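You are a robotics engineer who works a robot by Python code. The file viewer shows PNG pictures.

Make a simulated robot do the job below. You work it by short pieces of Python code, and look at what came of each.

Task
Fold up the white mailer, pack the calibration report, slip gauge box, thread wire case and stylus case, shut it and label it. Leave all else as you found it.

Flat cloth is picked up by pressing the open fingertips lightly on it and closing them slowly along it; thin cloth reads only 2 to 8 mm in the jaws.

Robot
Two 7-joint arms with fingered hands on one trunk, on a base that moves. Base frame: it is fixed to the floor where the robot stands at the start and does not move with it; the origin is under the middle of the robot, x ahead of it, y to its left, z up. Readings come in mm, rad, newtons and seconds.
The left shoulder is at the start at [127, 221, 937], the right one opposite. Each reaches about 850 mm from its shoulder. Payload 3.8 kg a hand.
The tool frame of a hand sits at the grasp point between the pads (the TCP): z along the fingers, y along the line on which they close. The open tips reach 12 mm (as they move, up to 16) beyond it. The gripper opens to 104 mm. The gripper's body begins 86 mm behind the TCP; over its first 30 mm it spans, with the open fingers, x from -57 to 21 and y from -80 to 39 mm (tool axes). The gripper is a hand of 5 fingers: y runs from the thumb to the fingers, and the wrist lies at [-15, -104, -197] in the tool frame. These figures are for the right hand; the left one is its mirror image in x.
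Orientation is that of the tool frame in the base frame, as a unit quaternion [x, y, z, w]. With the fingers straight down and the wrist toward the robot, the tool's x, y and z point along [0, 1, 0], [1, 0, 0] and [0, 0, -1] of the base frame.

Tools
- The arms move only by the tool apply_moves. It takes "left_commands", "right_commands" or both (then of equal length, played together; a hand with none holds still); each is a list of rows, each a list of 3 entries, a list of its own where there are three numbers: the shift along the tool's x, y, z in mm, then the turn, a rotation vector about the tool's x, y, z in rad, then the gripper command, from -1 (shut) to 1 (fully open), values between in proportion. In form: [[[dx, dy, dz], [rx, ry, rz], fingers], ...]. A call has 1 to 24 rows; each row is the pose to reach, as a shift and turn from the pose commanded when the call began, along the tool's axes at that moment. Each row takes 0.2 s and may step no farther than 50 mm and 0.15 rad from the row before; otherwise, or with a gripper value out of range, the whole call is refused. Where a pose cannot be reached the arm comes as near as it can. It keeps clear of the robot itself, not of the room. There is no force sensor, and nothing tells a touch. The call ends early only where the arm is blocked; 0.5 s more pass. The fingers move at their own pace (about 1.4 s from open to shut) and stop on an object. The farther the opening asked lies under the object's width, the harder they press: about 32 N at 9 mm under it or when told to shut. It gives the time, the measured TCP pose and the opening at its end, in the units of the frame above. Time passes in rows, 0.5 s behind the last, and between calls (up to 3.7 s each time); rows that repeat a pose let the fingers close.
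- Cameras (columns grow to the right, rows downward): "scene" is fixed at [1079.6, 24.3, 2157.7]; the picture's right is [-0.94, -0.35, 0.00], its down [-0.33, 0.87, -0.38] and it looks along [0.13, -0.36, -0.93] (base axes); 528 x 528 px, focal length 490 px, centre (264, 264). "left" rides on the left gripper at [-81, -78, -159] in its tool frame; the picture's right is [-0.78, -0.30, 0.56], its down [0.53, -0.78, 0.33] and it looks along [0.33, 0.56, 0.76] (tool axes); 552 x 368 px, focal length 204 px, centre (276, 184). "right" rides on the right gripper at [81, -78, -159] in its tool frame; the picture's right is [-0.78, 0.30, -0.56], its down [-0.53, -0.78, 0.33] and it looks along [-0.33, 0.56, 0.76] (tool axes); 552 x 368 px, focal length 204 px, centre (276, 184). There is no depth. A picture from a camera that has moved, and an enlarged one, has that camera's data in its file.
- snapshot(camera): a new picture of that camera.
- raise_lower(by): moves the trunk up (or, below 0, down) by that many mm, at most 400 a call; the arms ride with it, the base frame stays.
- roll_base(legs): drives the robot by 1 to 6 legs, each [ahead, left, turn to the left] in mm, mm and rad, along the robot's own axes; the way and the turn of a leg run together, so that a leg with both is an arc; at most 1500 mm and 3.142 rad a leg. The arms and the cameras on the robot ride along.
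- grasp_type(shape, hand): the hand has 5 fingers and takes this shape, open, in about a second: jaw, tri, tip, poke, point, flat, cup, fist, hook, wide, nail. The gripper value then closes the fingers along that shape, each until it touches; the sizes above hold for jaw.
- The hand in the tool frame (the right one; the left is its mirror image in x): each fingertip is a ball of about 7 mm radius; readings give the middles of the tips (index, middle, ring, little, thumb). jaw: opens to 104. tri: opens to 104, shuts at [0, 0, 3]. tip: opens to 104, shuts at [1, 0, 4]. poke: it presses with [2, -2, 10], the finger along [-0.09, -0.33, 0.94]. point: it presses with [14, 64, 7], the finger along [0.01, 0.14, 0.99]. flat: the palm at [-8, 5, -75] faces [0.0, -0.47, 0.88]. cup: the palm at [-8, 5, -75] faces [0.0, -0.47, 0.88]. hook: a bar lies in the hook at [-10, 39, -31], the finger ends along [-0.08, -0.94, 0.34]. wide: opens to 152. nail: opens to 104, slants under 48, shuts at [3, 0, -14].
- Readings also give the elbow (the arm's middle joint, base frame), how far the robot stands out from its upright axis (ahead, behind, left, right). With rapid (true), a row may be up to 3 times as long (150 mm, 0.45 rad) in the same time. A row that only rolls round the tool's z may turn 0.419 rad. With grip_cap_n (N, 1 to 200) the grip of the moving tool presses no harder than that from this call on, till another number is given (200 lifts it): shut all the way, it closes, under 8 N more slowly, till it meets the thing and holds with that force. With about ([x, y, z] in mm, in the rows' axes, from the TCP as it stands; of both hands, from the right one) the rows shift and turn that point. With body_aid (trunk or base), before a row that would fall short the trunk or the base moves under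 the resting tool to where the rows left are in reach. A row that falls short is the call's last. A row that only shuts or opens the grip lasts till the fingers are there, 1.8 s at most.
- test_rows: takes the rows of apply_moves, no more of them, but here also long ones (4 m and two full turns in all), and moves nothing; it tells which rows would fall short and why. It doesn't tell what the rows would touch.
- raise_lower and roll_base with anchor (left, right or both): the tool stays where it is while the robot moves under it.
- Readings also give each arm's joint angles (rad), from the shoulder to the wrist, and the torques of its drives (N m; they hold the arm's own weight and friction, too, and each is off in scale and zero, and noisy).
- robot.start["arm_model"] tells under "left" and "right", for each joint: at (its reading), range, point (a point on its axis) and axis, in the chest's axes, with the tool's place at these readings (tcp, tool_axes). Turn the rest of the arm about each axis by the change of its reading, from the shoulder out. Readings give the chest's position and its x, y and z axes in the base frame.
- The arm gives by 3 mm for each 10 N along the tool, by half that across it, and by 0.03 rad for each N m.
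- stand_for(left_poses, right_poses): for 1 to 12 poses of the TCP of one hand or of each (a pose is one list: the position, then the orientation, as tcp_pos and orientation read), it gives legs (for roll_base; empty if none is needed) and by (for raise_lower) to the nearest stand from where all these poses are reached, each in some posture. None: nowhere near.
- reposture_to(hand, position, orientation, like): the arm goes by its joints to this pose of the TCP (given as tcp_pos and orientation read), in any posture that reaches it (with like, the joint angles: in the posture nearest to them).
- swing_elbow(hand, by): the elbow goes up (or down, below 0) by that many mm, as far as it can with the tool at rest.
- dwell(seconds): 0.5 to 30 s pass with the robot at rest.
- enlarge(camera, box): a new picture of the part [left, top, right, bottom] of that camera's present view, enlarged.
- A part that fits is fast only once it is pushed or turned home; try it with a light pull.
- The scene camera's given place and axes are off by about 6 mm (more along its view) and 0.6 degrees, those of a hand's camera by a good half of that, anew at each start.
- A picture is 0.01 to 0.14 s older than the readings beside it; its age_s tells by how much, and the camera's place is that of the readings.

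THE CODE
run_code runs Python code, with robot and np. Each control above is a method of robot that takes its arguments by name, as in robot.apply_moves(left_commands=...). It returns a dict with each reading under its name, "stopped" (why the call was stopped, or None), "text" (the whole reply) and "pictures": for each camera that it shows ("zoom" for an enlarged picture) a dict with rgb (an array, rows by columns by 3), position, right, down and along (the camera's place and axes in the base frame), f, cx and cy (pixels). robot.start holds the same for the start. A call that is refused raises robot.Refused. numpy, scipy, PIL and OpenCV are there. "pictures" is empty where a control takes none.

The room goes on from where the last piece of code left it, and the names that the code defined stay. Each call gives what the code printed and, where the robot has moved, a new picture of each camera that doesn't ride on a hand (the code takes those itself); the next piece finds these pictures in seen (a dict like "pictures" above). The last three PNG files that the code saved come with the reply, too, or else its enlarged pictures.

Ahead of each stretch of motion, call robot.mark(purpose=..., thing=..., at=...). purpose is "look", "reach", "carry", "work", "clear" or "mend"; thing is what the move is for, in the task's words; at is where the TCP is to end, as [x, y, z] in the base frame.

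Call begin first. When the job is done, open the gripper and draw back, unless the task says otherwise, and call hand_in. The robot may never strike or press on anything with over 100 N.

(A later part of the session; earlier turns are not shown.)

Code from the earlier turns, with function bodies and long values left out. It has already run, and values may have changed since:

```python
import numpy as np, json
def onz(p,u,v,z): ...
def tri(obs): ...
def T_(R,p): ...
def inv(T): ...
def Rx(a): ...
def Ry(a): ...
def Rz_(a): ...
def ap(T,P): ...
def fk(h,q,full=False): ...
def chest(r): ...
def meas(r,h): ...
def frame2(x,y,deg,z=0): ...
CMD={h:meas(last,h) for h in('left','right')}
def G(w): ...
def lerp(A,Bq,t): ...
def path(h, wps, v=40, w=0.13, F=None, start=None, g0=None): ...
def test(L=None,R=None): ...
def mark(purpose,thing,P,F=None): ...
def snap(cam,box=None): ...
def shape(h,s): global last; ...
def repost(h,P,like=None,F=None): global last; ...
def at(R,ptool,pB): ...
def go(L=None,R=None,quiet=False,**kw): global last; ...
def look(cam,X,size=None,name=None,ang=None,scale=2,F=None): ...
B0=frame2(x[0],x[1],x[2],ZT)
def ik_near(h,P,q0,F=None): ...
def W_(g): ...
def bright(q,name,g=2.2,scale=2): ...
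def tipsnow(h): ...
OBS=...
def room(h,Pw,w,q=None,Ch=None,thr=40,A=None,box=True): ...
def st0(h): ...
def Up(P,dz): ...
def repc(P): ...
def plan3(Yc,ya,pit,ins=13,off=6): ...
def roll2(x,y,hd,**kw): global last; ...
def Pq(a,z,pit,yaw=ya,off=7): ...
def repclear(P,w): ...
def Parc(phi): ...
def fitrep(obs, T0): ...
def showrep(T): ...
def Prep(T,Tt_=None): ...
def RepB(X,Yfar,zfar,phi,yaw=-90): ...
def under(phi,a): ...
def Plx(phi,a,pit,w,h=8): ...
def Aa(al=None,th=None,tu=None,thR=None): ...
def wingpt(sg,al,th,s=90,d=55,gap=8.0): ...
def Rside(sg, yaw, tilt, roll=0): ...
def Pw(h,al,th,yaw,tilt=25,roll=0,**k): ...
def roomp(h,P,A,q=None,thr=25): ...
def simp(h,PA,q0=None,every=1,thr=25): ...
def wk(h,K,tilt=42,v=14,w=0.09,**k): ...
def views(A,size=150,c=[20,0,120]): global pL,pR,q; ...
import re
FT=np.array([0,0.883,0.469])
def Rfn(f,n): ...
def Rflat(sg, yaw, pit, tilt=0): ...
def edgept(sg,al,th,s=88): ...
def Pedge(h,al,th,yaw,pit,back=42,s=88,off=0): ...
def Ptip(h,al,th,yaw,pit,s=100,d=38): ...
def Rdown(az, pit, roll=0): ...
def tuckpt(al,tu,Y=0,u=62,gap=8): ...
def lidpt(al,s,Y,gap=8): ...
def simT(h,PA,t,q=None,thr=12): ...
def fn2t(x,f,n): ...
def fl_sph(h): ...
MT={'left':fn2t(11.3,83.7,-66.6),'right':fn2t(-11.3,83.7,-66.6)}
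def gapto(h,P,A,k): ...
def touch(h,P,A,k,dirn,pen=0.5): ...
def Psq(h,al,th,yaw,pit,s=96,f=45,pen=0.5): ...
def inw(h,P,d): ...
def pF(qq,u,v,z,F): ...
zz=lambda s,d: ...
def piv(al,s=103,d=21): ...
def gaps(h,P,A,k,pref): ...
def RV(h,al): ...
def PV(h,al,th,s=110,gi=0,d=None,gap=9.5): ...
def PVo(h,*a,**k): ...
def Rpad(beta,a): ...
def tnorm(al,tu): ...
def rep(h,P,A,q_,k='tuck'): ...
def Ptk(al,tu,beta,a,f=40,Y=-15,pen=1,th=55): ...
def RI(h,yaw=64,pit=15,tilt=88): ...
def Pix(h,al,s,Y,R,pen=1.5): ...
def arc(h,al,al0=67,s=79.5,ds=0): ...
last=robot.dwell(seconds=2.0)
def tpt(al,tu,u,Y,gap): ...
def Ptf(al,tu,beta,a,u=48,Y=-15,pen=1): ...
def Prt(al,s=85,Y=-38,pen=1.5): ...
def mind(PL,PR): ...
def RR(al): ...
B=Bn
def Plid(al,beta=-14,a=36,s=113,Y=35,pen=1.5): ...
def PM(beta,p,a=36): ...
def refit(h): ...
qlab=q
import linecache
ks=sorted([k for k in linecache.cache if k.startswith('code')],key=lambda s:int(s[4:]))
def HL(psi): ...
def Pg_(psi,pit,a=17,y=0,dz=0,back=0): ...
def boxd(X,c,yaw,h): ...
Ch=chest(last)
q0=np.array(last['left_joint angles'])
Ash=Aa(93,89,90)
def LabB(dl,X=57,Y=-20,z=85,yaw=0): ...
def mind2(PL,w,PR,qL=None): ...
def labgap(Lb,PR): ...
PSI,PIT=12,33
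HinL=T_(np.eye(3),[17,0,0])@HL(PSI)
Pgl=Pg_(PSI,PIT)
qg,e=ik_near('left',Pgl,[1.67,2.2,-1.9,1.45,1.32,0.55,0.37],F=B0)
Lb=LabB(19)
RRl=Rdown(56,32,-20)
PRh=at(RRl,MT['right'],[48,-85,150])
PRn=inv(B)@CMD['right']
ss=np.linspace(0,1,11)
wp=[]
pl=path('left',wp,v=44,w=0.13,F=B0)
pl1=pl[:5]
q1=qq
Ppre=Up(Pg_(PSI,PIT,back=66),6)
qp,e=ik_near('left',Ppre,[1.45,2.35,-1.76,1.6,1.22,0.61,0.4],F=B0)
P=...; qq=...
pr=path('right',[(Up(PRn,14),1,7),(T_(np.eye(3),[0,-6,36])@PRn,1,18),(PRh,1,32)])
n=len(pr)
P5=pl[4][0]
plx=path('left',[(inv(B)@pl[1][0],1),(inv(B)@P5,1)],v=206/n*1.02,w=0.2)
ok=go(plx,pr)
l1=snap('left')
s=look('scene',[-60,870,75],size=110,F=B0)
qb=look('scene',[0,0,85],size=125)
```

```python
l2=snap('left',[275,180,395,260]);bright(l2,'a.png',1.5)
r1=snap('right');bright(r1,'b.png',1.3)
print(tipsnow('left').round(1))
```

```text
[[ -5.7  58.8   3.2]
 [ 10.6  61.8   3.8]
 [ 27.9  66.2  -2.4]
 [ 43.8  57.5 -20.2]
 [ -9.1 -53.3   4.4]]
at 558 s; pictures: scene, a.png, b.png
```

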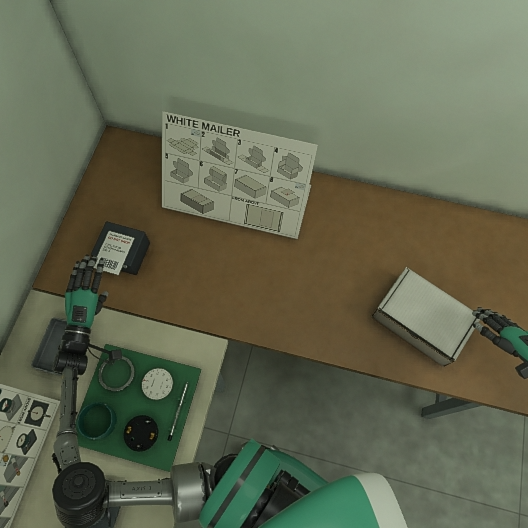

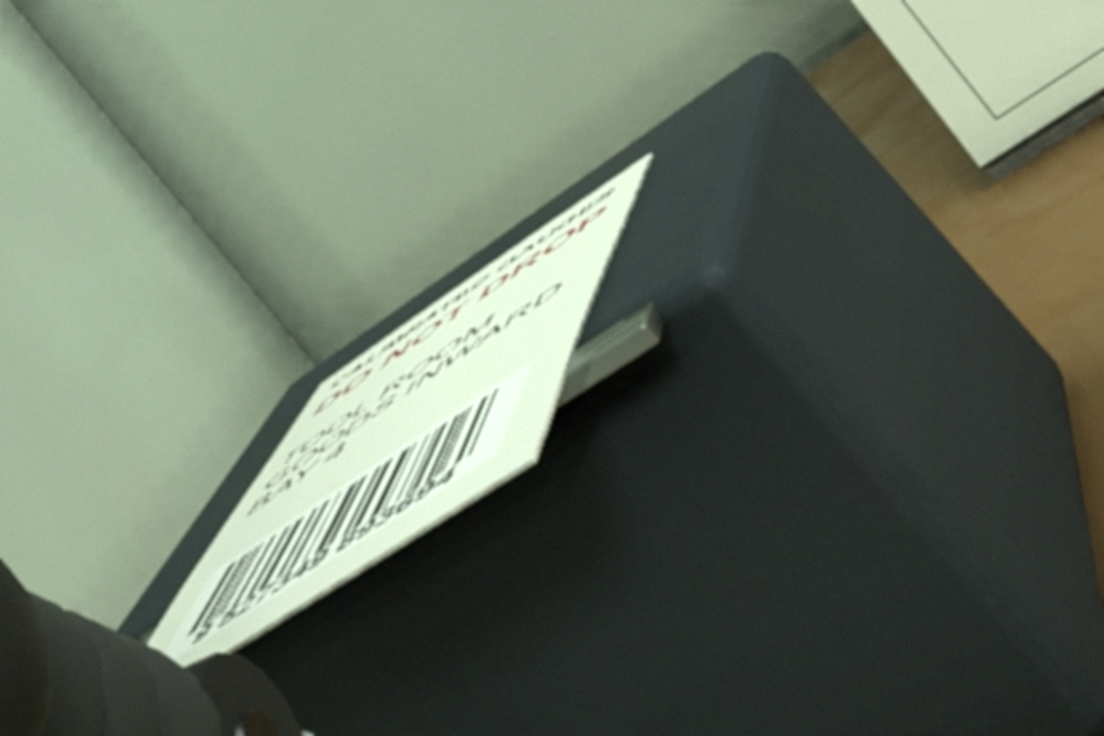

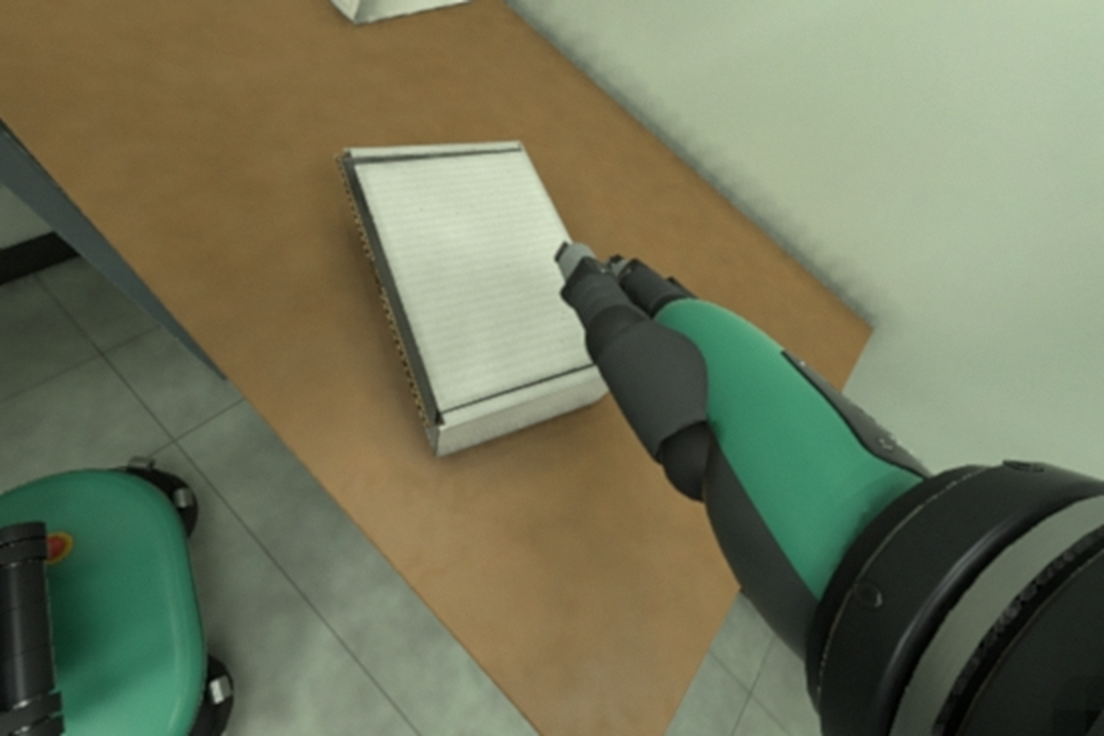

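```python
def t3(*o): 
    X,r=tri([(p,u/2,v/2) for p,u,v in o]);return ap(inv(B0),X).round(1),r
print('near right',t3((qlab,562,908),(l2,538,461)))
print('far right',t3((qlab,770,422),(l2,653,153)))
print('far left',t3((qlab,435,330),(l2,322,384)))
print('bar front right top',t3((qlab,660,818),(l2,647,323)))
print('bar rear right top',t3((qlab,671,785),(l2,651,304)))
print('foot',t3((qlab,982,488),(l2,1060,368)))
print(last['left_joint angles'])
```

```text
near right (array([-95.9, 839.3,  74.2]), [0.8, 0.8])
far right (array([ 18.1, 835.4,  75.5]), [1.1, 1.1])
far left (array([ 20.8, 911.9,  75.5]), [1.1, 1.1])
bar front right top (array([-72.4, 826.4,  74.8]), [1.0, 1.0])
bar rear right top (array([-64.8, 826.9,  74.6]), [1.0, 1.0])
foot (array([ 42.9, 813.1,   2.3]), [1.1, 1.1])
[1.45, 2.374, -1.791, 1.573, 1.178, 0.661, 0.487]
at 558 s; pictures: none, as the robot has not moved
```

```python
LB=frame2(-94.8,877.3,-1.7,74.8)
Pgl=Pg_(PSI,PIT,a=17)
p=path('left',[(Pg_(PSI,PIT,back=26),G(62),22),(Pgl,G(36),12)],F=B0)
print([round(W_(g)) for _,g in p])
mark('reach','label',Pgl,F=B0)
go(p,quiet=True,grip_cap_n=12);st0('left')
l2=snap('left',[215,130,365,230]);bright(l2,'a.png',1.6)
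s=look('scene',[-80,870,75],size=90,F=B0);bright(s,'b.png',1.3)
```

```text
[89, 74, 59, 48, 36]
left [-80.6 874.4  76.6] lag [ 0.1 -1.8 -0.1] w 38.8 q [1.541, 2.15, -1.883, 1.367, 1.22, 0.674, 0.438] elb [-545.  684.  243.]
  tips [[-63.1, 869.3, 94.5], [-63.7, 885.6, 97.7], [-70.0, 902.0, 101.6], [-80.6, 913.0, 111.7], [-93.7, 875.2, 50.6]] 
  tool [[-5.5, 24.6, 4.0], [10.9, 26.7, 4.7], [28.4, 26.3, 0.5], [41.9, 28.8, -11.6], [-0.2, -29.0, 3.2]]
at 559 s; pictures: scene, a.png, b.png
```

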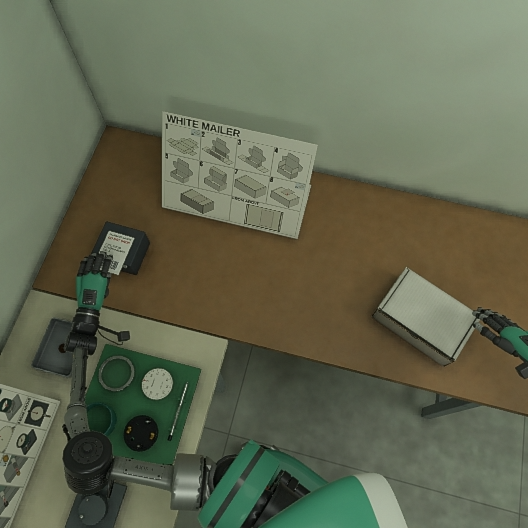

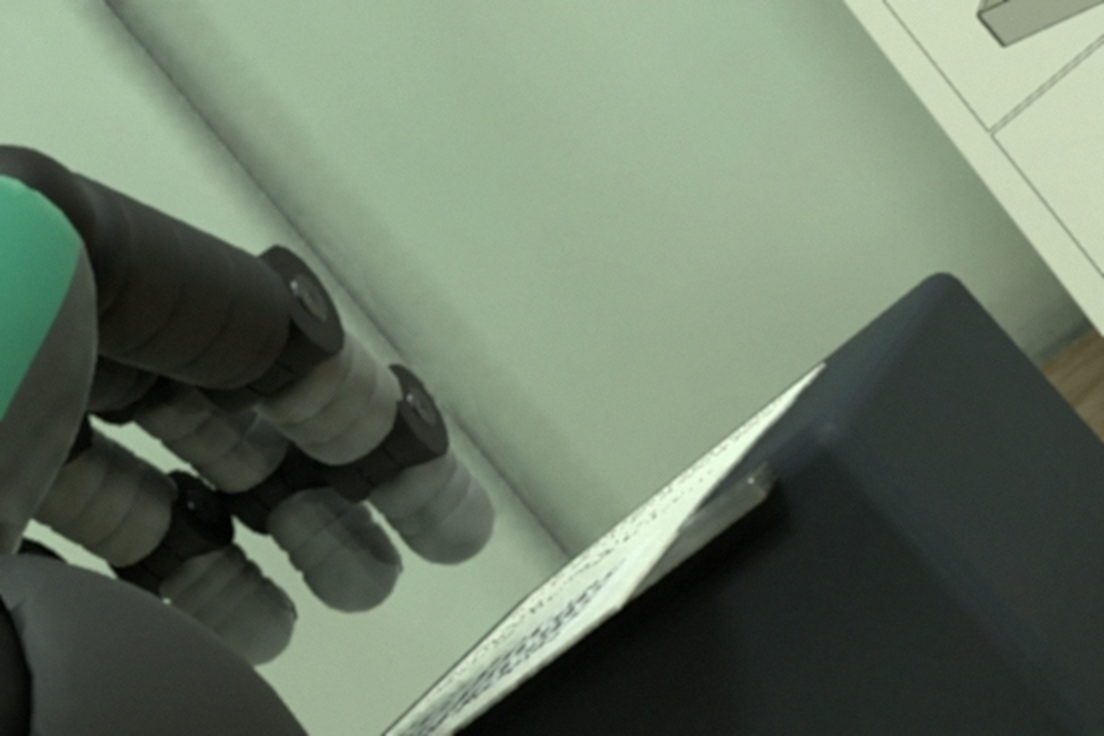

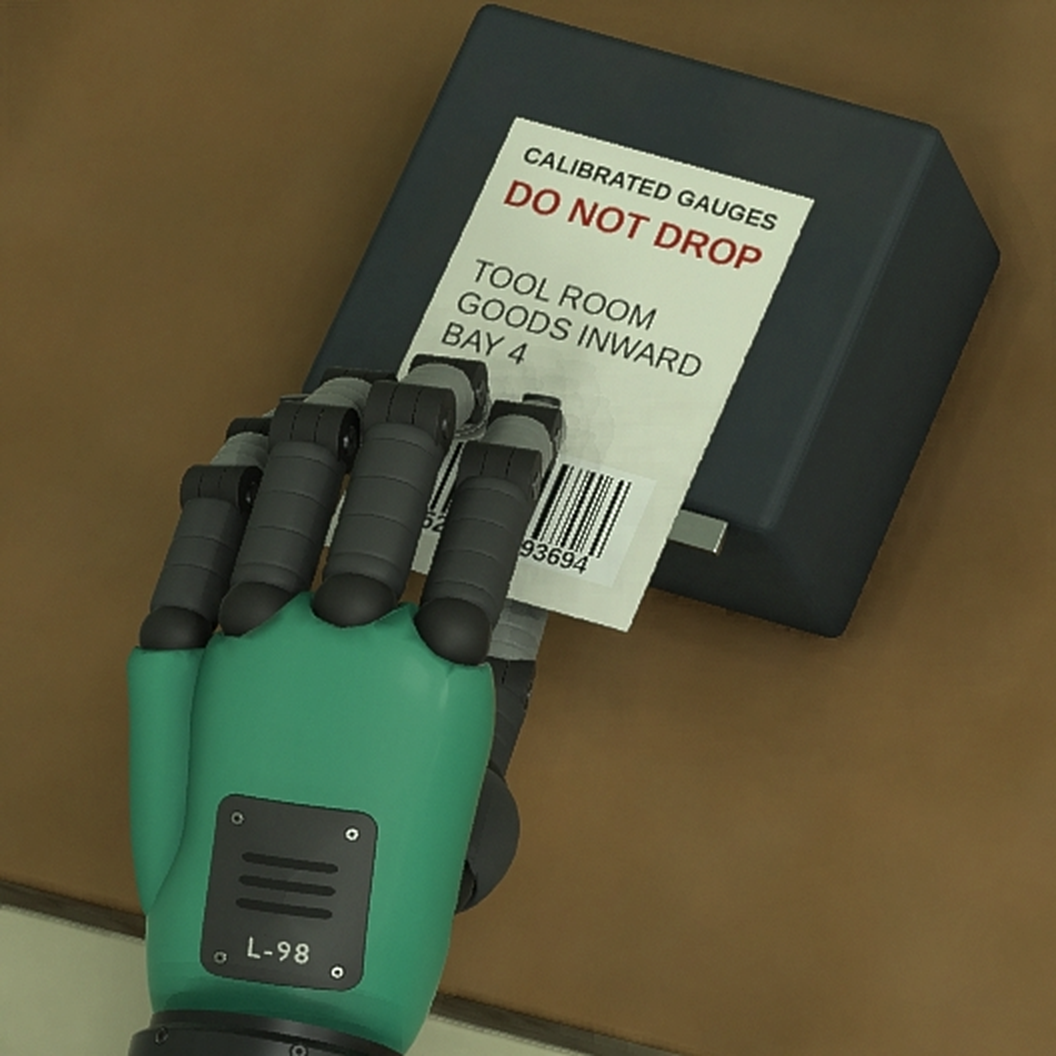

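```python
Pp=Pg_(PSI,PIT,a=16.2,dz=2.5)
mark('reach','label',Pp,F=B0)
go([(B0@Pp,G(16)),(B0@Pp,-1.0),(B0@Pp,-1.0)],quiet=True,grip_cap_n=12);st0('left')
l2=snap('left',[235,150,355,230]);bright(l2,'a.png',1.6)
s=look('scene',[-80,870,75],size=90,F=B0);bright(s,'b.png',1.3)
```

```text
left [-81.2 875.8  81.7] lag [ 0.3 -0.4  2.5] w 1.2 q [1.538, 2.157, -1.873, 1.374, 1.218, 0.672, 0.44] elb [-545.  687.  245.]
  tips [[-74.1, 870.5, 82.7], [-78.3, 887.4, 84.9], [-84.5, 903.2, 85.2], [-95.9, 916.0, 94.5], [-83.9, 875.5, 73.8]] 
  tool [[-6.1, 4.8, 4.4], [11.4, 4.1, 2.9], [27.8, 0.7, 0.6], [43.2, 2.1, -11.4], [-0.8, -8.1, 1.9]]
at 562 s; pictures: scene, a.png, b.png
```

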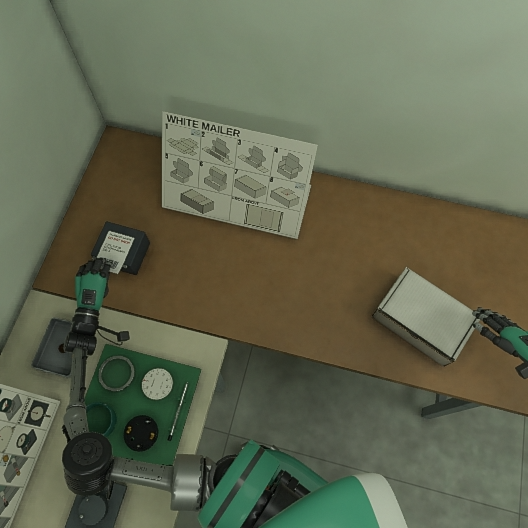

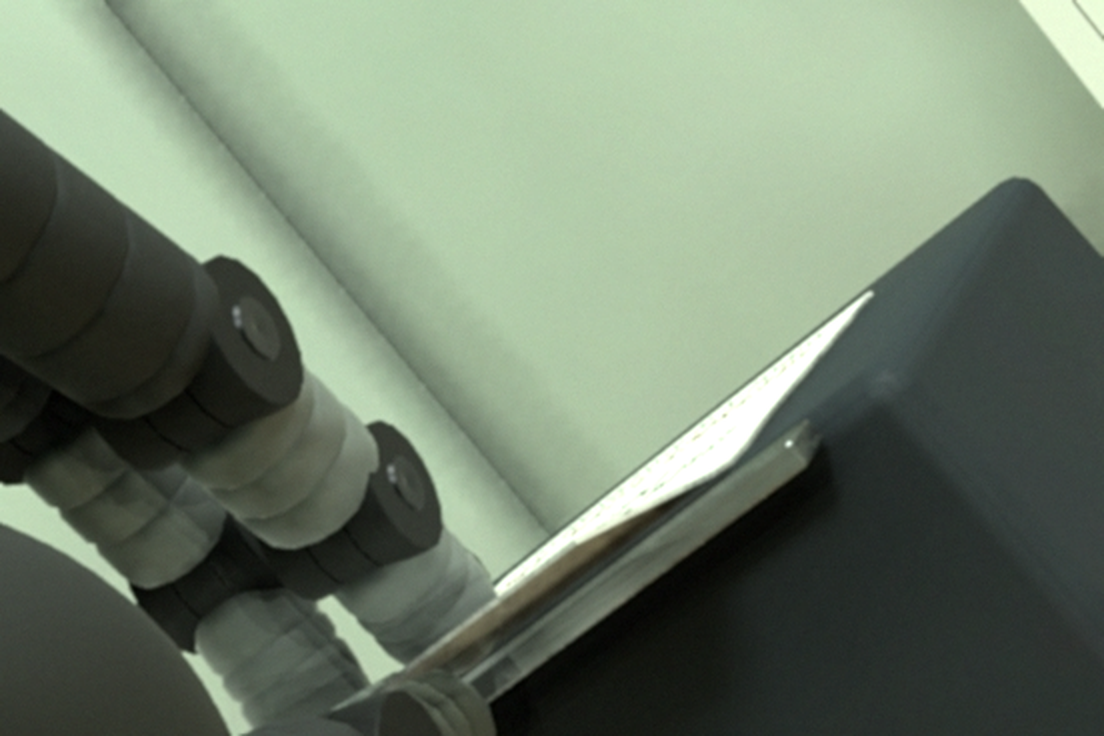

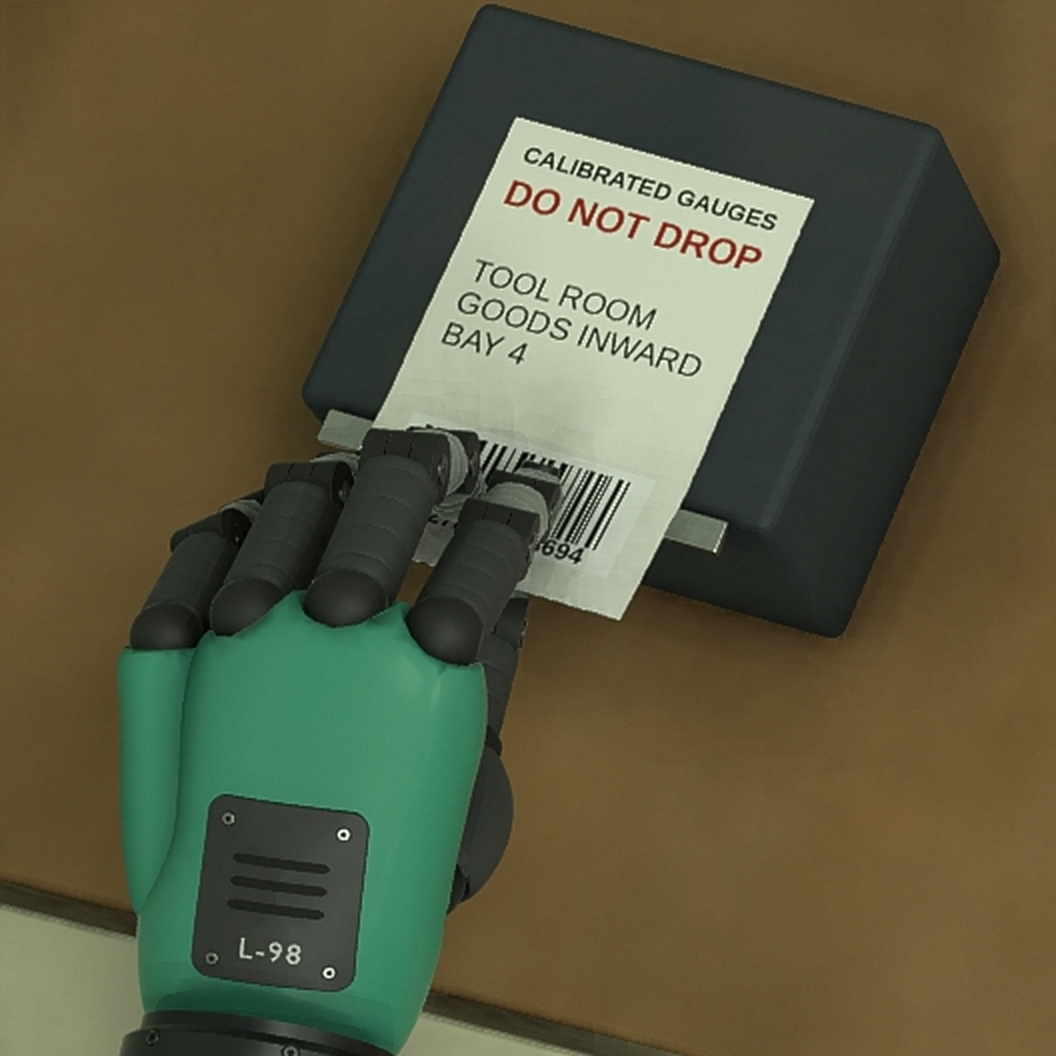

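```python
print('near right',t3((s,621,619),(l2,578,545)),'kink',ap(inv(B0),onz(l2,735/2,465/2,850+75.5)).round(1))
def Sh(P,d): return T_(np.eye(3),d)@P
p=[(B0@Sh(Pp,[0.26*z,0,z]),-1.0) for z in(4,8,13,18,24,30)]
mark('carry','label',Sh(Pp,[8,0,30]),F=B0)
go(p,quiet=True,grip_cap_n=14);st0('left')
l2=snap('left',[235,150,385,250]);bright(l2,'a.png',1.6)
s=look('scene',[-80,870,75],size=90,F=B0);bright(s,'b.png',1.3)
```

```text
near right (array([-95.5, 840.1,  80.6]), [0.2, 0.2]) kink [-71.5 833.1  75.5]
left [-72.9 877.  107.7] lag [ 0.8  0.8 -1.5] w 0.4 q [1.482, 2.171, -1.775, 1.384, 1.19, 0.616, 0.492] elb [-546.  684.  256.]
  tips [[-66.7, 871.8, 107.2], [-70.0, 888.6, 110.9], [-79.5, 903.6, 109.4], [-89.0, 917.1, 120.0], [-75.2, 876.6, 101.2]] 
  tool [[-6.0, 3.1, 4.5], [11.4, 4.1, 2.9], [27.3, -2.6, -1.4], [43.2, 0.9, -12.4], [-0.8, -6.7, 1.5]]
at 563 s; pictures: scene, a.png, b.png
```

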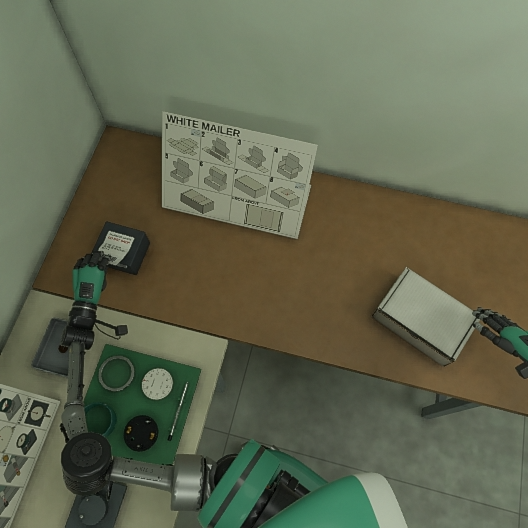

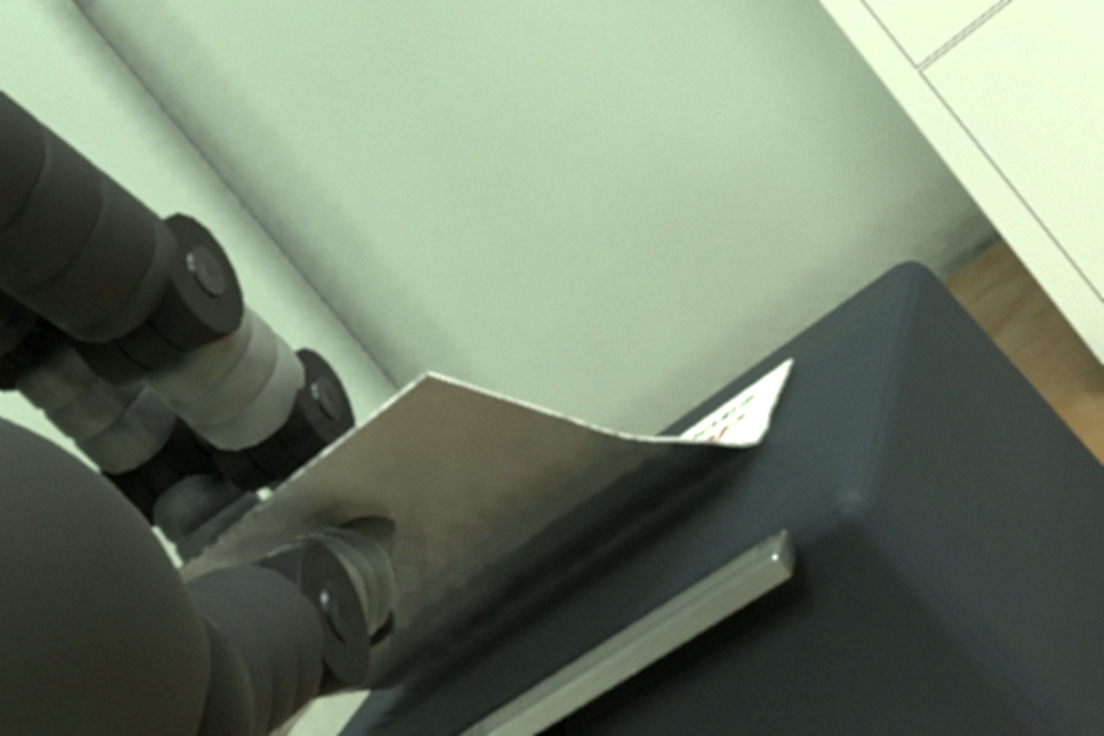

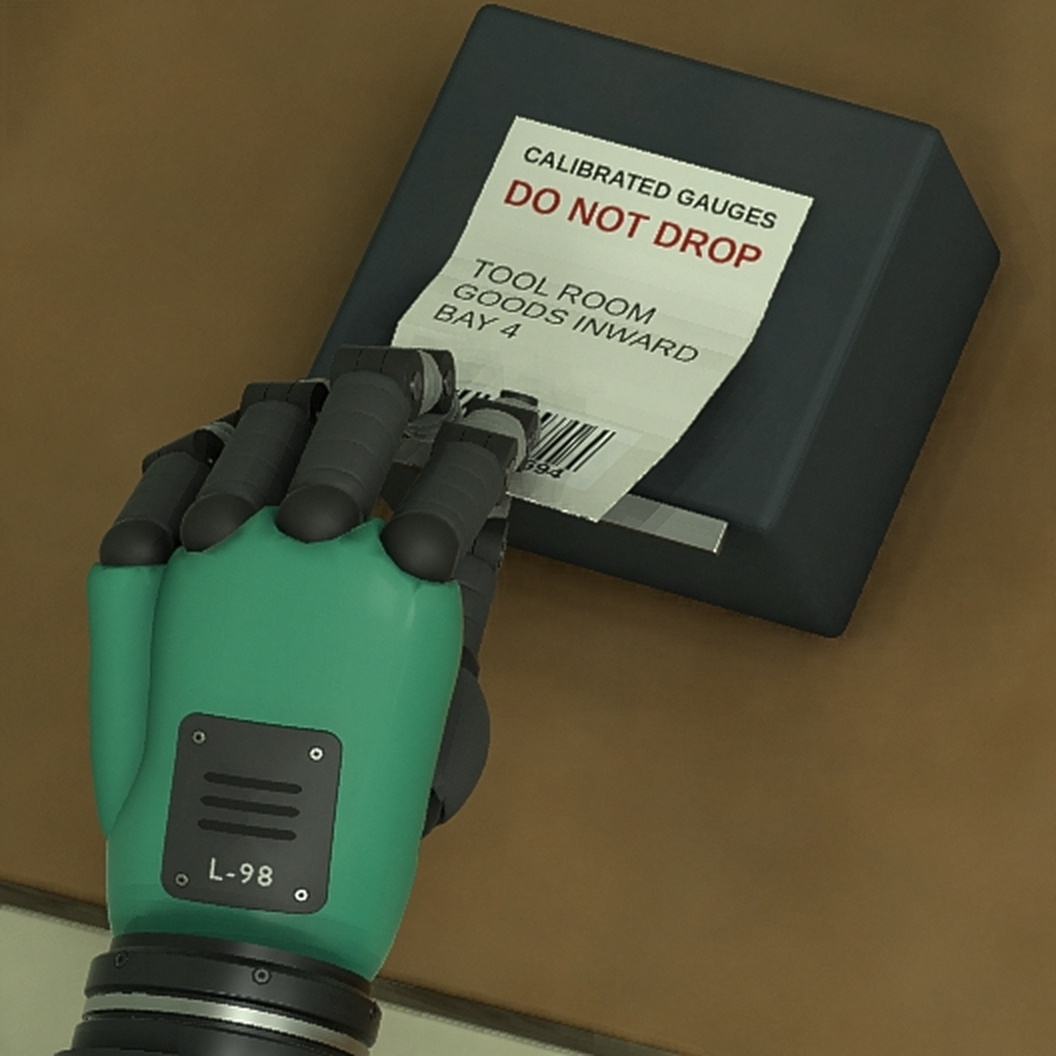

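```python
p=[(B0@Sh(Pp,[0.26*z,0,z]),-1.0) for z in(36,43,50,57,65,74,84)]
mark('carry','label',Sh(Pp,[22,0,84]),F=B0)
go(p,quiet=True,grip_cap_n=14);st0('left')
l2=snap('left',[235,150,415,270]);bright(l2,'a.png',1.6)
s=look('scene',[-50,870,120],size=90,F=B0);bright(s,'b.png',1.3)
```

```text
left [-59.7 876.  162.4] lag [-0.  -0.2 -0.8] w 0.1 q [1.372, 2.19, -1.593, 1.388, 1.136, 0.532, 0.607] elb [-545.  679.  278.]
  tips [[-54.1, 870.0, 162.5], [-56.7, 887.7, 165.6], [-66.2, 902.6, 164.0], [-75.7, 916.1, 174.6], [-62.0, 875.6, 155.9]] 
  tool [[-6.7, 3.2, 3.5], [11.4, 4.1, 2.9], [27.3, -2.6, -1.4], [43.2, 0.9, -12.4], [-0.8, -6.7, 1.5]]
at 565 s; pictures: scene, a.png, b.png
```

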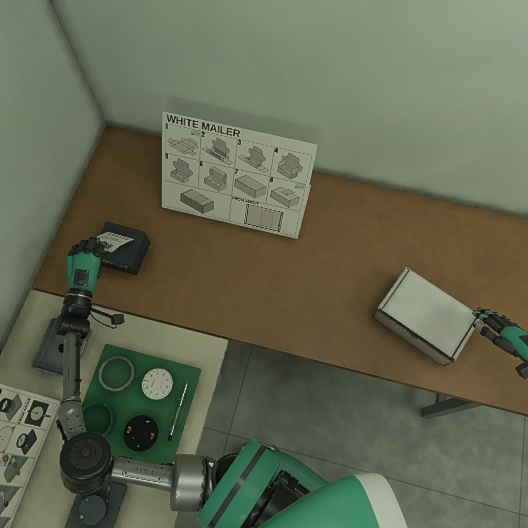

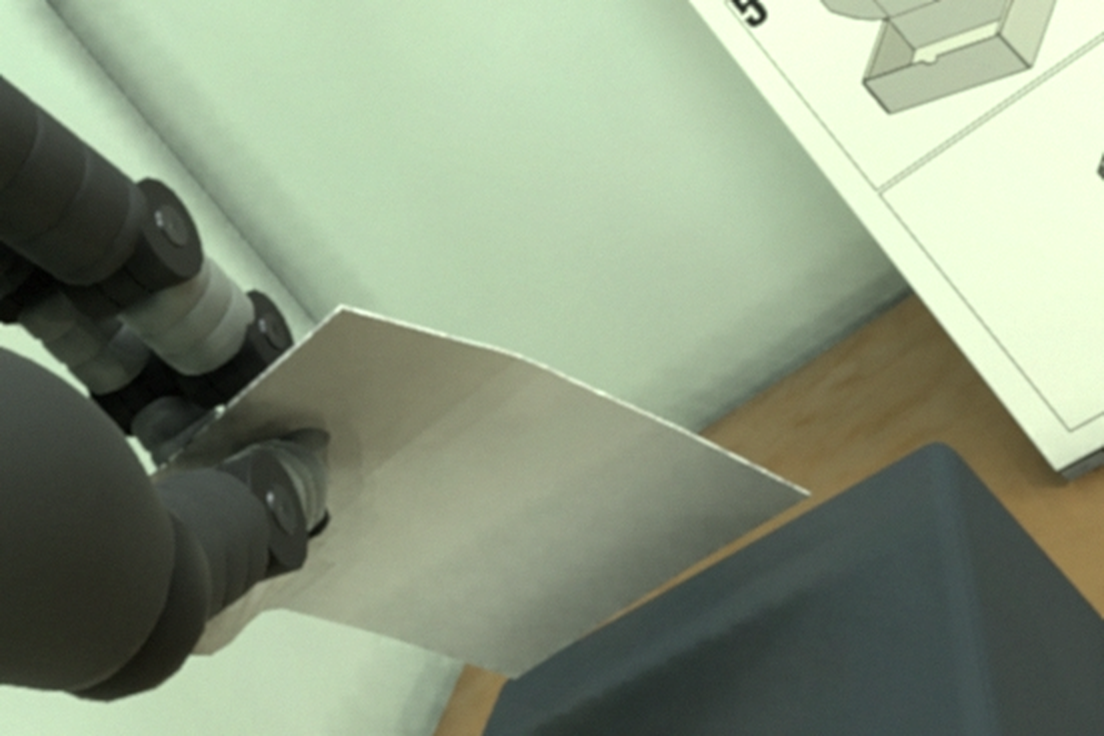

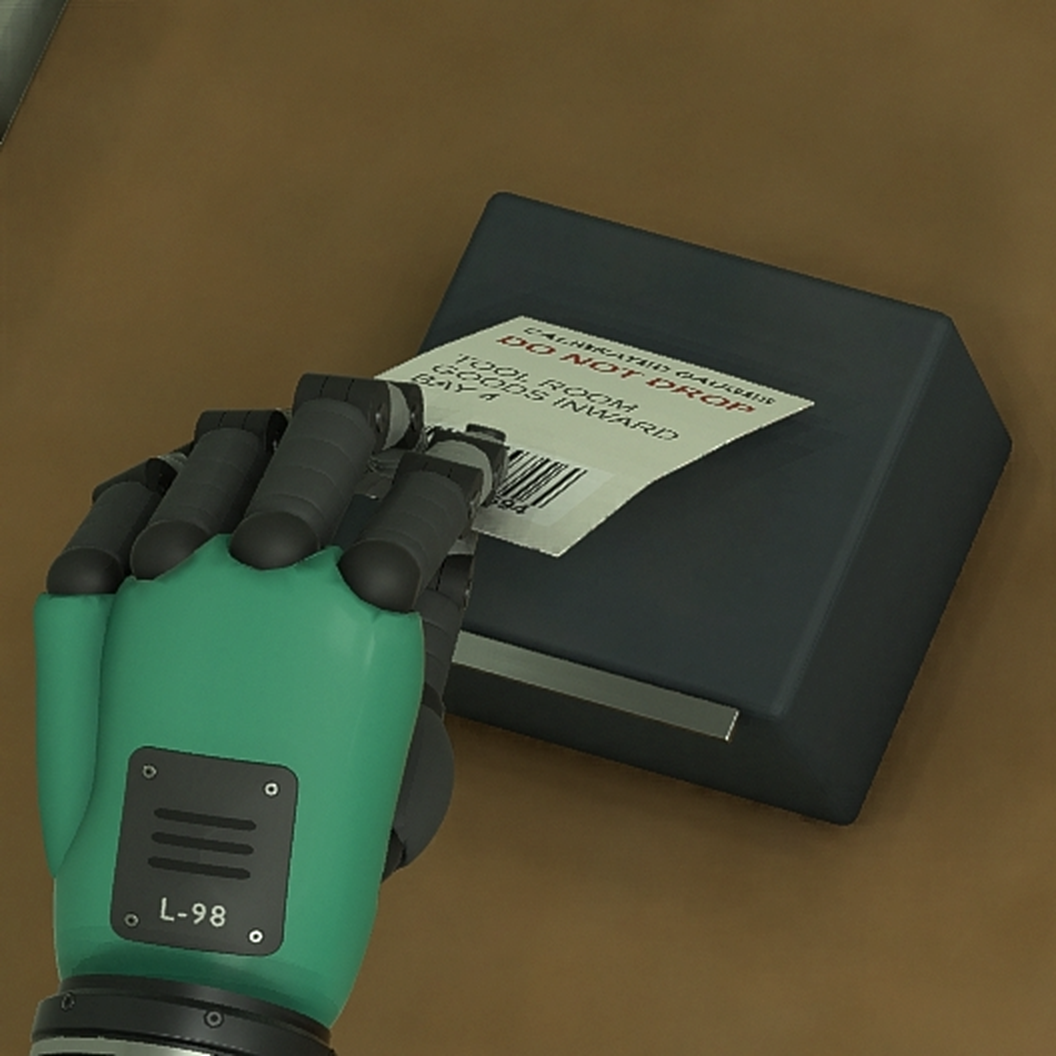

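```python
pts={}
for k,a,b in[('FR',(815,403),(810,494)),('FL',(521,316),(512,680)),('NR',(559,556),(341,305)),('K',(650,485),(515,355))]:
    X,r=t3((s,*a),(l2,*b));pts[k]=X;print(k,X,r,'tool',ap(inv(meas(last,'left'))@B0,X).round(1))
d=pts['FR']-pts['K'];print('far part',np.linalg.norm(d),np.degrees(np.arctan2(-d[2],np.hypot(*d[:2]))),np.degrees(np.arctan2(d[1],d[0])))
d=pts['K']-pts['NR'];print('near part',np.linalg.norm(d),np.degrees(np.arctan2(-d[2],np.hypot(*d[:2]))),np.degrees(np.arctan2(d[1],d[0])))
print('edge',pts['FL']-pts['FR'],np.linalg.norm(pts['FL']-pts['FR']))
# box anew
for k,u,v,z in[('lid FL',124,518,79),('lid FR',704,912,79),('lid hinge L',352,180,84),('side L rear',326,152,84),('side R front',735,946,84),('foot FL',35,572,0),('foot FR',640,992,0),('rim L',86,524,83),('rim R',706,956,83)]: print(k,pF(qb,u,v,z,B))
```

```text
FR [  8.3 831.6  89.1] [0.5, 0.5] tool [-61.8 -23.8  87. ]
FL [ 13.9 909.   84.6] [0.2, 0.2] tool [ 12.9 -25.7 108.3]
NR [-71.5 840.3 170.8] [0.3, 0.3] tool [-32.4   1.1 -20.8]
K [-42.4 837.3 147.6] [0.1, 0.1] tool [-42.2  -2.4  15. ]
far part 77.62235502740174 48.907450483421755 -6.414601807339637
near part 37.33697898866485 38.4160942872804 -5.885987833028267
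edge [ 5.6 77.4 -4.5] 77.73268295897162
lid FL [-69.9 102.3  79. ]
lid FR [ -68.5 -102.    79. ]
lid hinge L [ 68.6 104.5  84. ]
side L rear [ 71.9 116.1  84. ]
side R front [ -73.8 -113.4   84. ]
foot FL [-72. 114.   0.]
foot FR [ -71.7 -113.     0. ]
rim L [-80.3 110.7  83. ]
rim R [ -81.3 -108.1   83. ]
at 565 s; pictures: none, as the robot has not moved
```

```python
Mi=inv(meas(last,'left'))@B0;pt={k:ap(Mi,v) for k,v in pts.items()}
yv=pt['FL']-pt['FR'];yv/=np.linalg.norm(yv);xv=pt['K']-pt['NR'];xv-=yv*(xv@yv);xv/=np.linalg.norm(xv)
NT=T_(np.c_[xv,yv,np.cross(xv,yv)],pt['NR']+38.1*yv);FE=(pt['FL']+pt['FR'])/2
print('far edge in N',ap(inv(NT),FE).round(1),'tcp in N',ap(inv(NT),[0,0,3.5]).round(1))
def Pl(dl,fe,yaw=0,roll=0): return at(Rz_(yaw)@Rx(roll)@Ry(dl)@NT[:3,:3].T,FE,fe)
Ph=Pl(19,[52,-20,112])
qs=np.array(last['left_joint angles']);Ch=chest(last)
qh,e=ik_near('left',Ph,[1.62,0.38,-1.75,1.73,2.58,1.64,-1.45]);print(Ph[:3,3].round(0),qh.round(2),e)
Ps0=inv(B0)@CMD['left'];Ph0=inv(B0)@B@Ph
wp=[]
for t in np.linspace(0,1,13)[1:]:
    M=lerp(Ps0,Ph0,t);M[0,3]+=95*np.sin(np.pi*t)**1.5;M[2,3]+=32*np.sin(np.pi*t)**0.6 if t<1 else 0
    M[:3,:3]=Rz_(-8*np.sin(np.pi*t))@M[:3,:3];wp.append((M,-1))
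pc=path('left',wp,v=42,w=0.1,F=B0)
qq=qs
for P,g in pc:
    qq,e=ik_near('left',P,qq,F=np.eye(4));fe=ap(inv(B0)@P,[pt['FL'],pt['FR']])
    print((inv(B0)@P)[:3,3].round(0),qq.round(2).tolist(),round(e,4),'elbz',round(ap(inv(B0)@Ch,fk('left',qq,True)[1][3])[2]),'fe z',fe[:,2].min().round(0),'card',OBS['card'](fe).min().round(0),room('left',P,2,qq,Ch,45,Ash))
print(mind2(Ph,2,inv(B)@CMD['right']))
test(pc)
```

```text
far edge in N [113.6   2.6 -14.1] tcp in N [14.5 -0.3  1.2]
[-40. -24. 160.] [ 1.67  0.38 -1.74  1.74  2.56  1.65 -1.49] 1.564885781345599e-05
[-52. 837. 171.] [1.44, 2.23, -1.58, 1.53, 1.18, 0.47, 0.5] 0.0001 elbz 273 fe z 94.0 card 176.0 []
[-43. 797. 178.] [1.51, 2.25, -1.57, 1.64, 1.23, 0.4, 0.4] 0.0 elbz 264 fe z 102.0 card 164.0 []
[-31. 758. 181.] [1.61, 2.24, -1.58, 1.74, 1.31, 0.33, 0.25] 0.0 elbz 247 fe z 107.0 card 154.0 []
[-19. 720. 184.] [1.75, 2.23, -1.62, 1.82, 1.43, 0.25, 0.05] 0.0001 elbz 223 fe z 111.0 card 144.0 []
[ -6. 681. 187.] [1.9, 2.2, -1.69, 1.89, 1.69, 0.18, -0.29] 0.0 elbz 199 fe z 115.0 card 133.0 []
[  7. 642. 189.] [1.82, 2.14, -1.66, 1.94, 1.98, 0.27, -0.55] 0.0001 elbz 212 fe z 118.0 card 122.0 []
[ 19. 603. 191.] [1.74, 2.08, -1.61, 1.99, 2.14, 0.36, -0.68] 0.0 elbz 223 fe z 121.0 card 112.0 []
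[ 29. 563. 192.] [1.68, 2.02, -1.57, 2.04, 2.26, 0.44, -0.8] 0.0 elbz 229 fe z 124.0 card 103.0 []
[ 37. 523. 193.] [1.64, 1.94, -1.54, 2.07, 2.36, 0.52, -0.9] 0.0 elbz 230 fe z 126.0 card 96.0 []
[ 42. 483. 193.] [1.61, 1.86, -1.52, 2.11, 2.43, 0.6, -1.0] 0.0001 elbz 228 fe z 128.0 card 91.0 []
[ 46. 442. 193.] [1.6, 1.78, -1.51, 2.13, 2.49, 0.69, -1.08] 0.0001 elbz 224 fe z 129.0 card 87.0 []
[ 45. 401. 193.] [1.59, 1.69, -1.51, 2.16, 2.53, 0.78, -1.16] 0.0001 elbz 218 fe z 130.0 card 88.0 []
[ 42. 360. 192.] [1.59, 1.58, -1.51, 2.18, 2.56, 0.88, -1.23] 0.0001 elbz 212 fe z 131.0 card 95.0 []
[ 35. 320. 191.] [1.58, 1.48, -1.51, 2.2, 2.58, 0.99, -1.3] 0.0001 elbz 205 fe z 131.0 card 119.0 []
[ 28. 280. 189.] [1.58, 1.36, -1.52, 2.2, 2.58, 1.09, -1.36] 0.0 elbz 197 fe z 131.0 card 151.0 []
[ 18. 240. 187.] [1.57, 1.24, -1.52, 2.2, 2.58, 1.2, -1.41] 0.0 elbz 188 fe z 131.0 card 187.0 []
[  7. 201. 185.] [1.57, 1.1, -1.53, 2.17, 2.56, 1.29, -1.46] 0.0 elbz 178 fe z 130.0 card 225.0 []
[ -4. 162. 182.] [1.56, 0.97, -1.54, 2.13, 2.54, 1.38, -1.51] 0.0 elbz 169 fe z 128.0 card 263.0 []
[-15. 122. 179.] [1.55, 0.82, -1.55, 2.07, 2.52, 1.46, -1.55] 0.0001 elbz 160 fe z 126.0 card 301.0 []
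[-26.  83. 175.] [1.55, 0.68, -1.56, 1.99, 2.49, 1.52, -1.58] 0.0001 elbz 151 fe z 124.0 card 340.0 []
[-32.  43. 167.] [1.54, 0.53, -1.57, 1.87, 2.46, 1.56, -1.59] 0.0001 elbz 143 fe z 118.0 card 377.0 []
[-38.   4. 160.] [1.53, 0.39, -1.59, 1.74, 2.44, 1.58, -1.58] 0.0001 elbz 136 fe z 112.0 card 414.0 []
Traceback (most recent call last):
  File "code417", line 19, in <module>
    print(mind2(Ph,2,inv(B)@CMD['right']))
          ~~~~~^^^^^^^^^^^^^^^^^^^^^^^^^^
  File "code406", line 4, in mind2
    a,Na=hand_sph(w,'left');b,Nb=fl_sph('right');A=ap(PL,a[:,:3]);Bq=ap(PR,b[:,:3]);D_=np.linalg.norm(A[:,None]-Bq[None],axis=2)-a[:,3,None]-b[None,:,3];i,j=np.unravel_index(D_.argmin(),D_.shape);return round(D_.min()),Na[i],Nb[j]
                                 ~~~~~~^^^^^^^^^
  File "code332", line 8, in fl_sph
    J=[fn2t(*j) for j in J];rr={'li':(9,7.5,7,6.3),'th':(16,12,9.5,8)}.get(nm,(10,8.7,7.7,7))
       ~~~~^^^^
  File "code332", line 2, in fn2t
    def fn2t(x,f,n): return np.array([x,0,0])+f*FT+n*NT
                            ~~~~~~~~~~~~~~~~~~~~~~^~~~~
ValueError: operands could not be broadcast together with shapes (3,) (4,4)
at 565 s; pictures: none, as the robot has not moved
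```

```python
NL=NT.copy()
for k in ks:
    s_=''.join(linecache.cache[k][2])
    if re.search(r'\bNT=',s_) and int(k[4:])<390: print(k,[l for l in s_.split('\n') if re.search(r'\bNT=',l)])
print(FT)
```

```text
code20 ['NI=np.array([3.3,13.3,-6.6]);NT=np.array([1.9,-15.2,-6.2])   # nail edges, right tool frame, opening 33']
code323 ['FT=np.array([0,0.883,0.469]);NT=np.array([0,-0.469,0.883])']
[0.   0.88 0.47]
at 565 s; pictures: none, as the robot has not moved
```

```python
NT=np.array([0,-0.469,0.883])
def Pl(dl,fe,yaw=0,roll=0): return at(Rz_(yaw)@Rx(roll)@Ry(dl)@NL[:3,:3].T,FE,fe)
Ph=Pl(19,[52,-20,112]);Ph0=inv(B0)@B@Ph
wp=[]
for t in np.linspace(0,1,13)[1:]:
    M=lerp(Ps0,Ph0,t);sn=max(np.sin(np.pi*t),0);M[0,3]+=95*sn**1.5;M[2,3]+=30*sn**0.6
    M[:3,:3]=Rz_(-4*sn)@Ry(-13*np.sin(np.pi*t**0.55)**2)@M[:3,:3];wp.append((M,-1))
pc=path('left',wp,v=42,w=0.1,F=B0)
qq=qs
for P,g in pc:
    qq,e=ik_near('left',P,qq,F=np.eye(4));fe=ap(inv(B0)@P,[pt['FL'],pt['FR']])
    print((inv(B0)@P)[:3,3].round(0),qq.round(2).tolist(),round(e,4),'elbz',round(ap(inv(B0)@Ch,fk('left',qq,True)[1][3])[2]),'fe z',fe[:,2].min().round(0),'card',OBS['card'](fe).min().round(0),room('left',P,2,qq,Ch,55,Ash))
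print(mind2(Ph,2,inv(B)@CMD['right']))
test(pc)
```

```text
[-52. 837. 170.] [1.53, 2.22, -1.63, 1.53, 1.23, 0.5, 0.41] 0.0 elbz 257 fe z 99.0 card 174.0 []
[-43. 797. 177.] [1.67, 2.24, -1.69, 1.65, 1.33, 0.49, 0.22] 0.0 elbz 234 fe z 111.0 card 162.0 []
[-31. 758. 180.] [1.79, 2.23, -1.74, 1.74, 1.43, 0.48, 0.03] 0.0 elbz 214 fe z 120.0 card 151.0 []
[-19. 720. 183.] [1.88, 2.21, -1.8, 1.82, 1.55, 0.5, -0.15] 0.0 elbz 198 fe z 127.0 card 141.0 []
[ -6. 681. 185.] [1.94, 2.17, -1.85, 1.88, 1.67, 0.52, -0.32] 0.0 elbz 189 fe z 132.0 card 130.0 []
[  7. 642. 187.] [1.98, 2.12, -1.9, 1.93, 1.78, 0.57, -0.47] 0.0001 elbz 185 fe z 137.0 card 120.0 []
[ 19. 603. 189.] [2.0, 2.06, -1.93, 1.98, 1.89, 0.62, -0.61] 0.0001 elbz 184 fe z 140.0 card 110.0 []
[ 29. 563. 190.] [2.01, 1.98, -1.95, 2.02, 2.0, 0.68, -0.73] 0.0001 elbz 187 fe z 142.0 card 102.0 []
[ 37. 523. 191.] [2.01, 1.9, -1.97, 2.05, 2.09, 0.74, -0.84] 0.0001 elbz 190 fe z 143.0 card 94.0 []
[ 42. 483. 191.] [2.01, 1.82, -1.99, 2.09, 2.18, 0.82, -0.94] 0.0001 elbz 195 fe z 143.0 card 90.0 []
[ 46. 442. 191.] [2.02, 1.72, -2.0, 2.11, 2.26, 0.89, -1.02] 0.0001 elbz 200 fe z 143.0 card 87.0 []
[ 45. 401. 191.] [2.01, 1.62, -2.01, 2.14, 2.34, 0.98, -1.1] 0.0001 elbz 205 fe z 141.0 card 87.0 []
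[ 42. 360. 190.] [2.01, 1.52, -2.02, 2.16, 2.41, 1.07, -1.16] 0.0001 elbz 212 fe z 140.0 card 93.0 []
[ 35. 320. 189.] [2.01, 1.4, -2.02, 2.17, 2.47, 1.17, -1.21] 0.0001 elbz 217 fe z 138.0 card 115.0 []
[ 28. 280. 188.] [1.99, 1.28, -2.01, 2.18, 2.52, 1.27, -1.25] 0.0 elbz 223 fe z 136.0 card 147.0 []
[ 18. 240. 186.] [1.98, 1.16, -2.0, 2.17, 2.57, 1.37, -1.28] 0.0 elbz 227 fe z 134.0 card 183.0 []
[  7. 201. 183.] [1.96, 1.03, -1.98, 2.15, 2.61, 1.47, -1.31] 0.0 elbz 229 fe z 132.0 card 221.0 []
[ -4. 162. 181.] [1.93, 0.89, -1.96, 2.11, 2.64, 1.55, -1.34] 0.0 elbz 229 fe z 129.0 card 260.0 []
[-15. 122. 177.] [1.9, 0.75, -1.94, 2.05, 2.67, 1.62, -1.36] 0.0 elbz 226 fe z 127.0 card 299.0 []
[-26.  83. 174.] [1.87, 0.62, -1.91, 1.97, 2.68, 1.67, -1.38] 0.0001 elbz 222 fe z 124.0 card 338.0 []
[-32.  43. 167.] [1.84, 0.48, -1.9, 1.87, 2.68, 1.7, -1.38] 0.0001 elbz 214 fe z 118.0 card 376.0 []
[-38.   4. 160.] [1.81, 0.35, -1.89, 1.74, 2.68, 1.71, -1.38] 0.0001 elbz 206 fe z 112.0 card 414.0 ['front:th1 51']
(50, 'idx1', 'thD*')
22 rows: every row is in reach
left fingertips at the last pose, as now bent (base frame): [[772.0, -432.0, 1011.0], [790.0, -432.0, 1014.0], [806.0, -427.0, 1010.0], [822.0, -417.0, 1017.0], [779.0, -428.0, 1002.0]]
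at 565 s; pictures: scene
```

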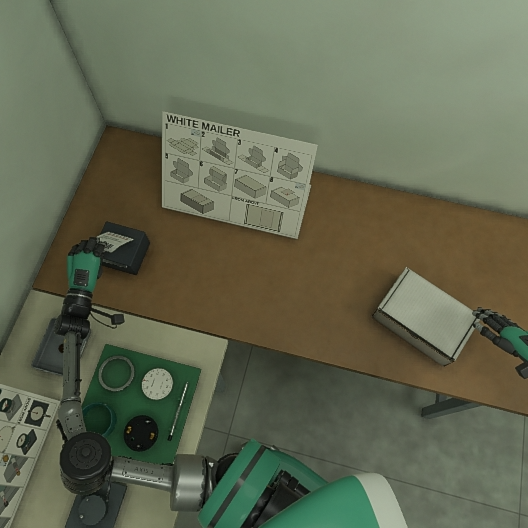

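```python
mark('carry','label',Ph)
go(pc,grip_cap_n=14)
s=look('scene',[0,-20,100],size=100);bright(s,'a.png',1.4)
l2=snap('left',[235,150,415,270]);bright(l2,'b.png',1.6)
r2=snap('right',[130,70,340,210]);bright(r2,'c.png',1.5)
```

```text
left tcpB [-40.26 -25.35 161.  ] lag [-0.2  -1.53  1.48] rot [-1.1   0.36  2.86] w 0.9 q [1.58, 0.38, -1.64, 1.74, 2.48, 1.61, -1.56] elb [-354.56  245.14  147.3 ]
   tipsB [[-35.5, -29.0, 161.8], [-41.8, -13.8, 163.0], [-49.4, 0.6, 161.1], [-63.0, 12.7, 168.3], [-42.2, -24.4, 153.4]] 
   tipsT [[-4.7, 2.0, 3.3], [11.7, 1.3, 1.3], [0.8, -7.9, 0.1]] tau [14.51, -0.47, 7.94, 0.19, -0.98, -0.27, 0.05]
at 570 s; pictures: scene, a.png, b.png, c.png
```

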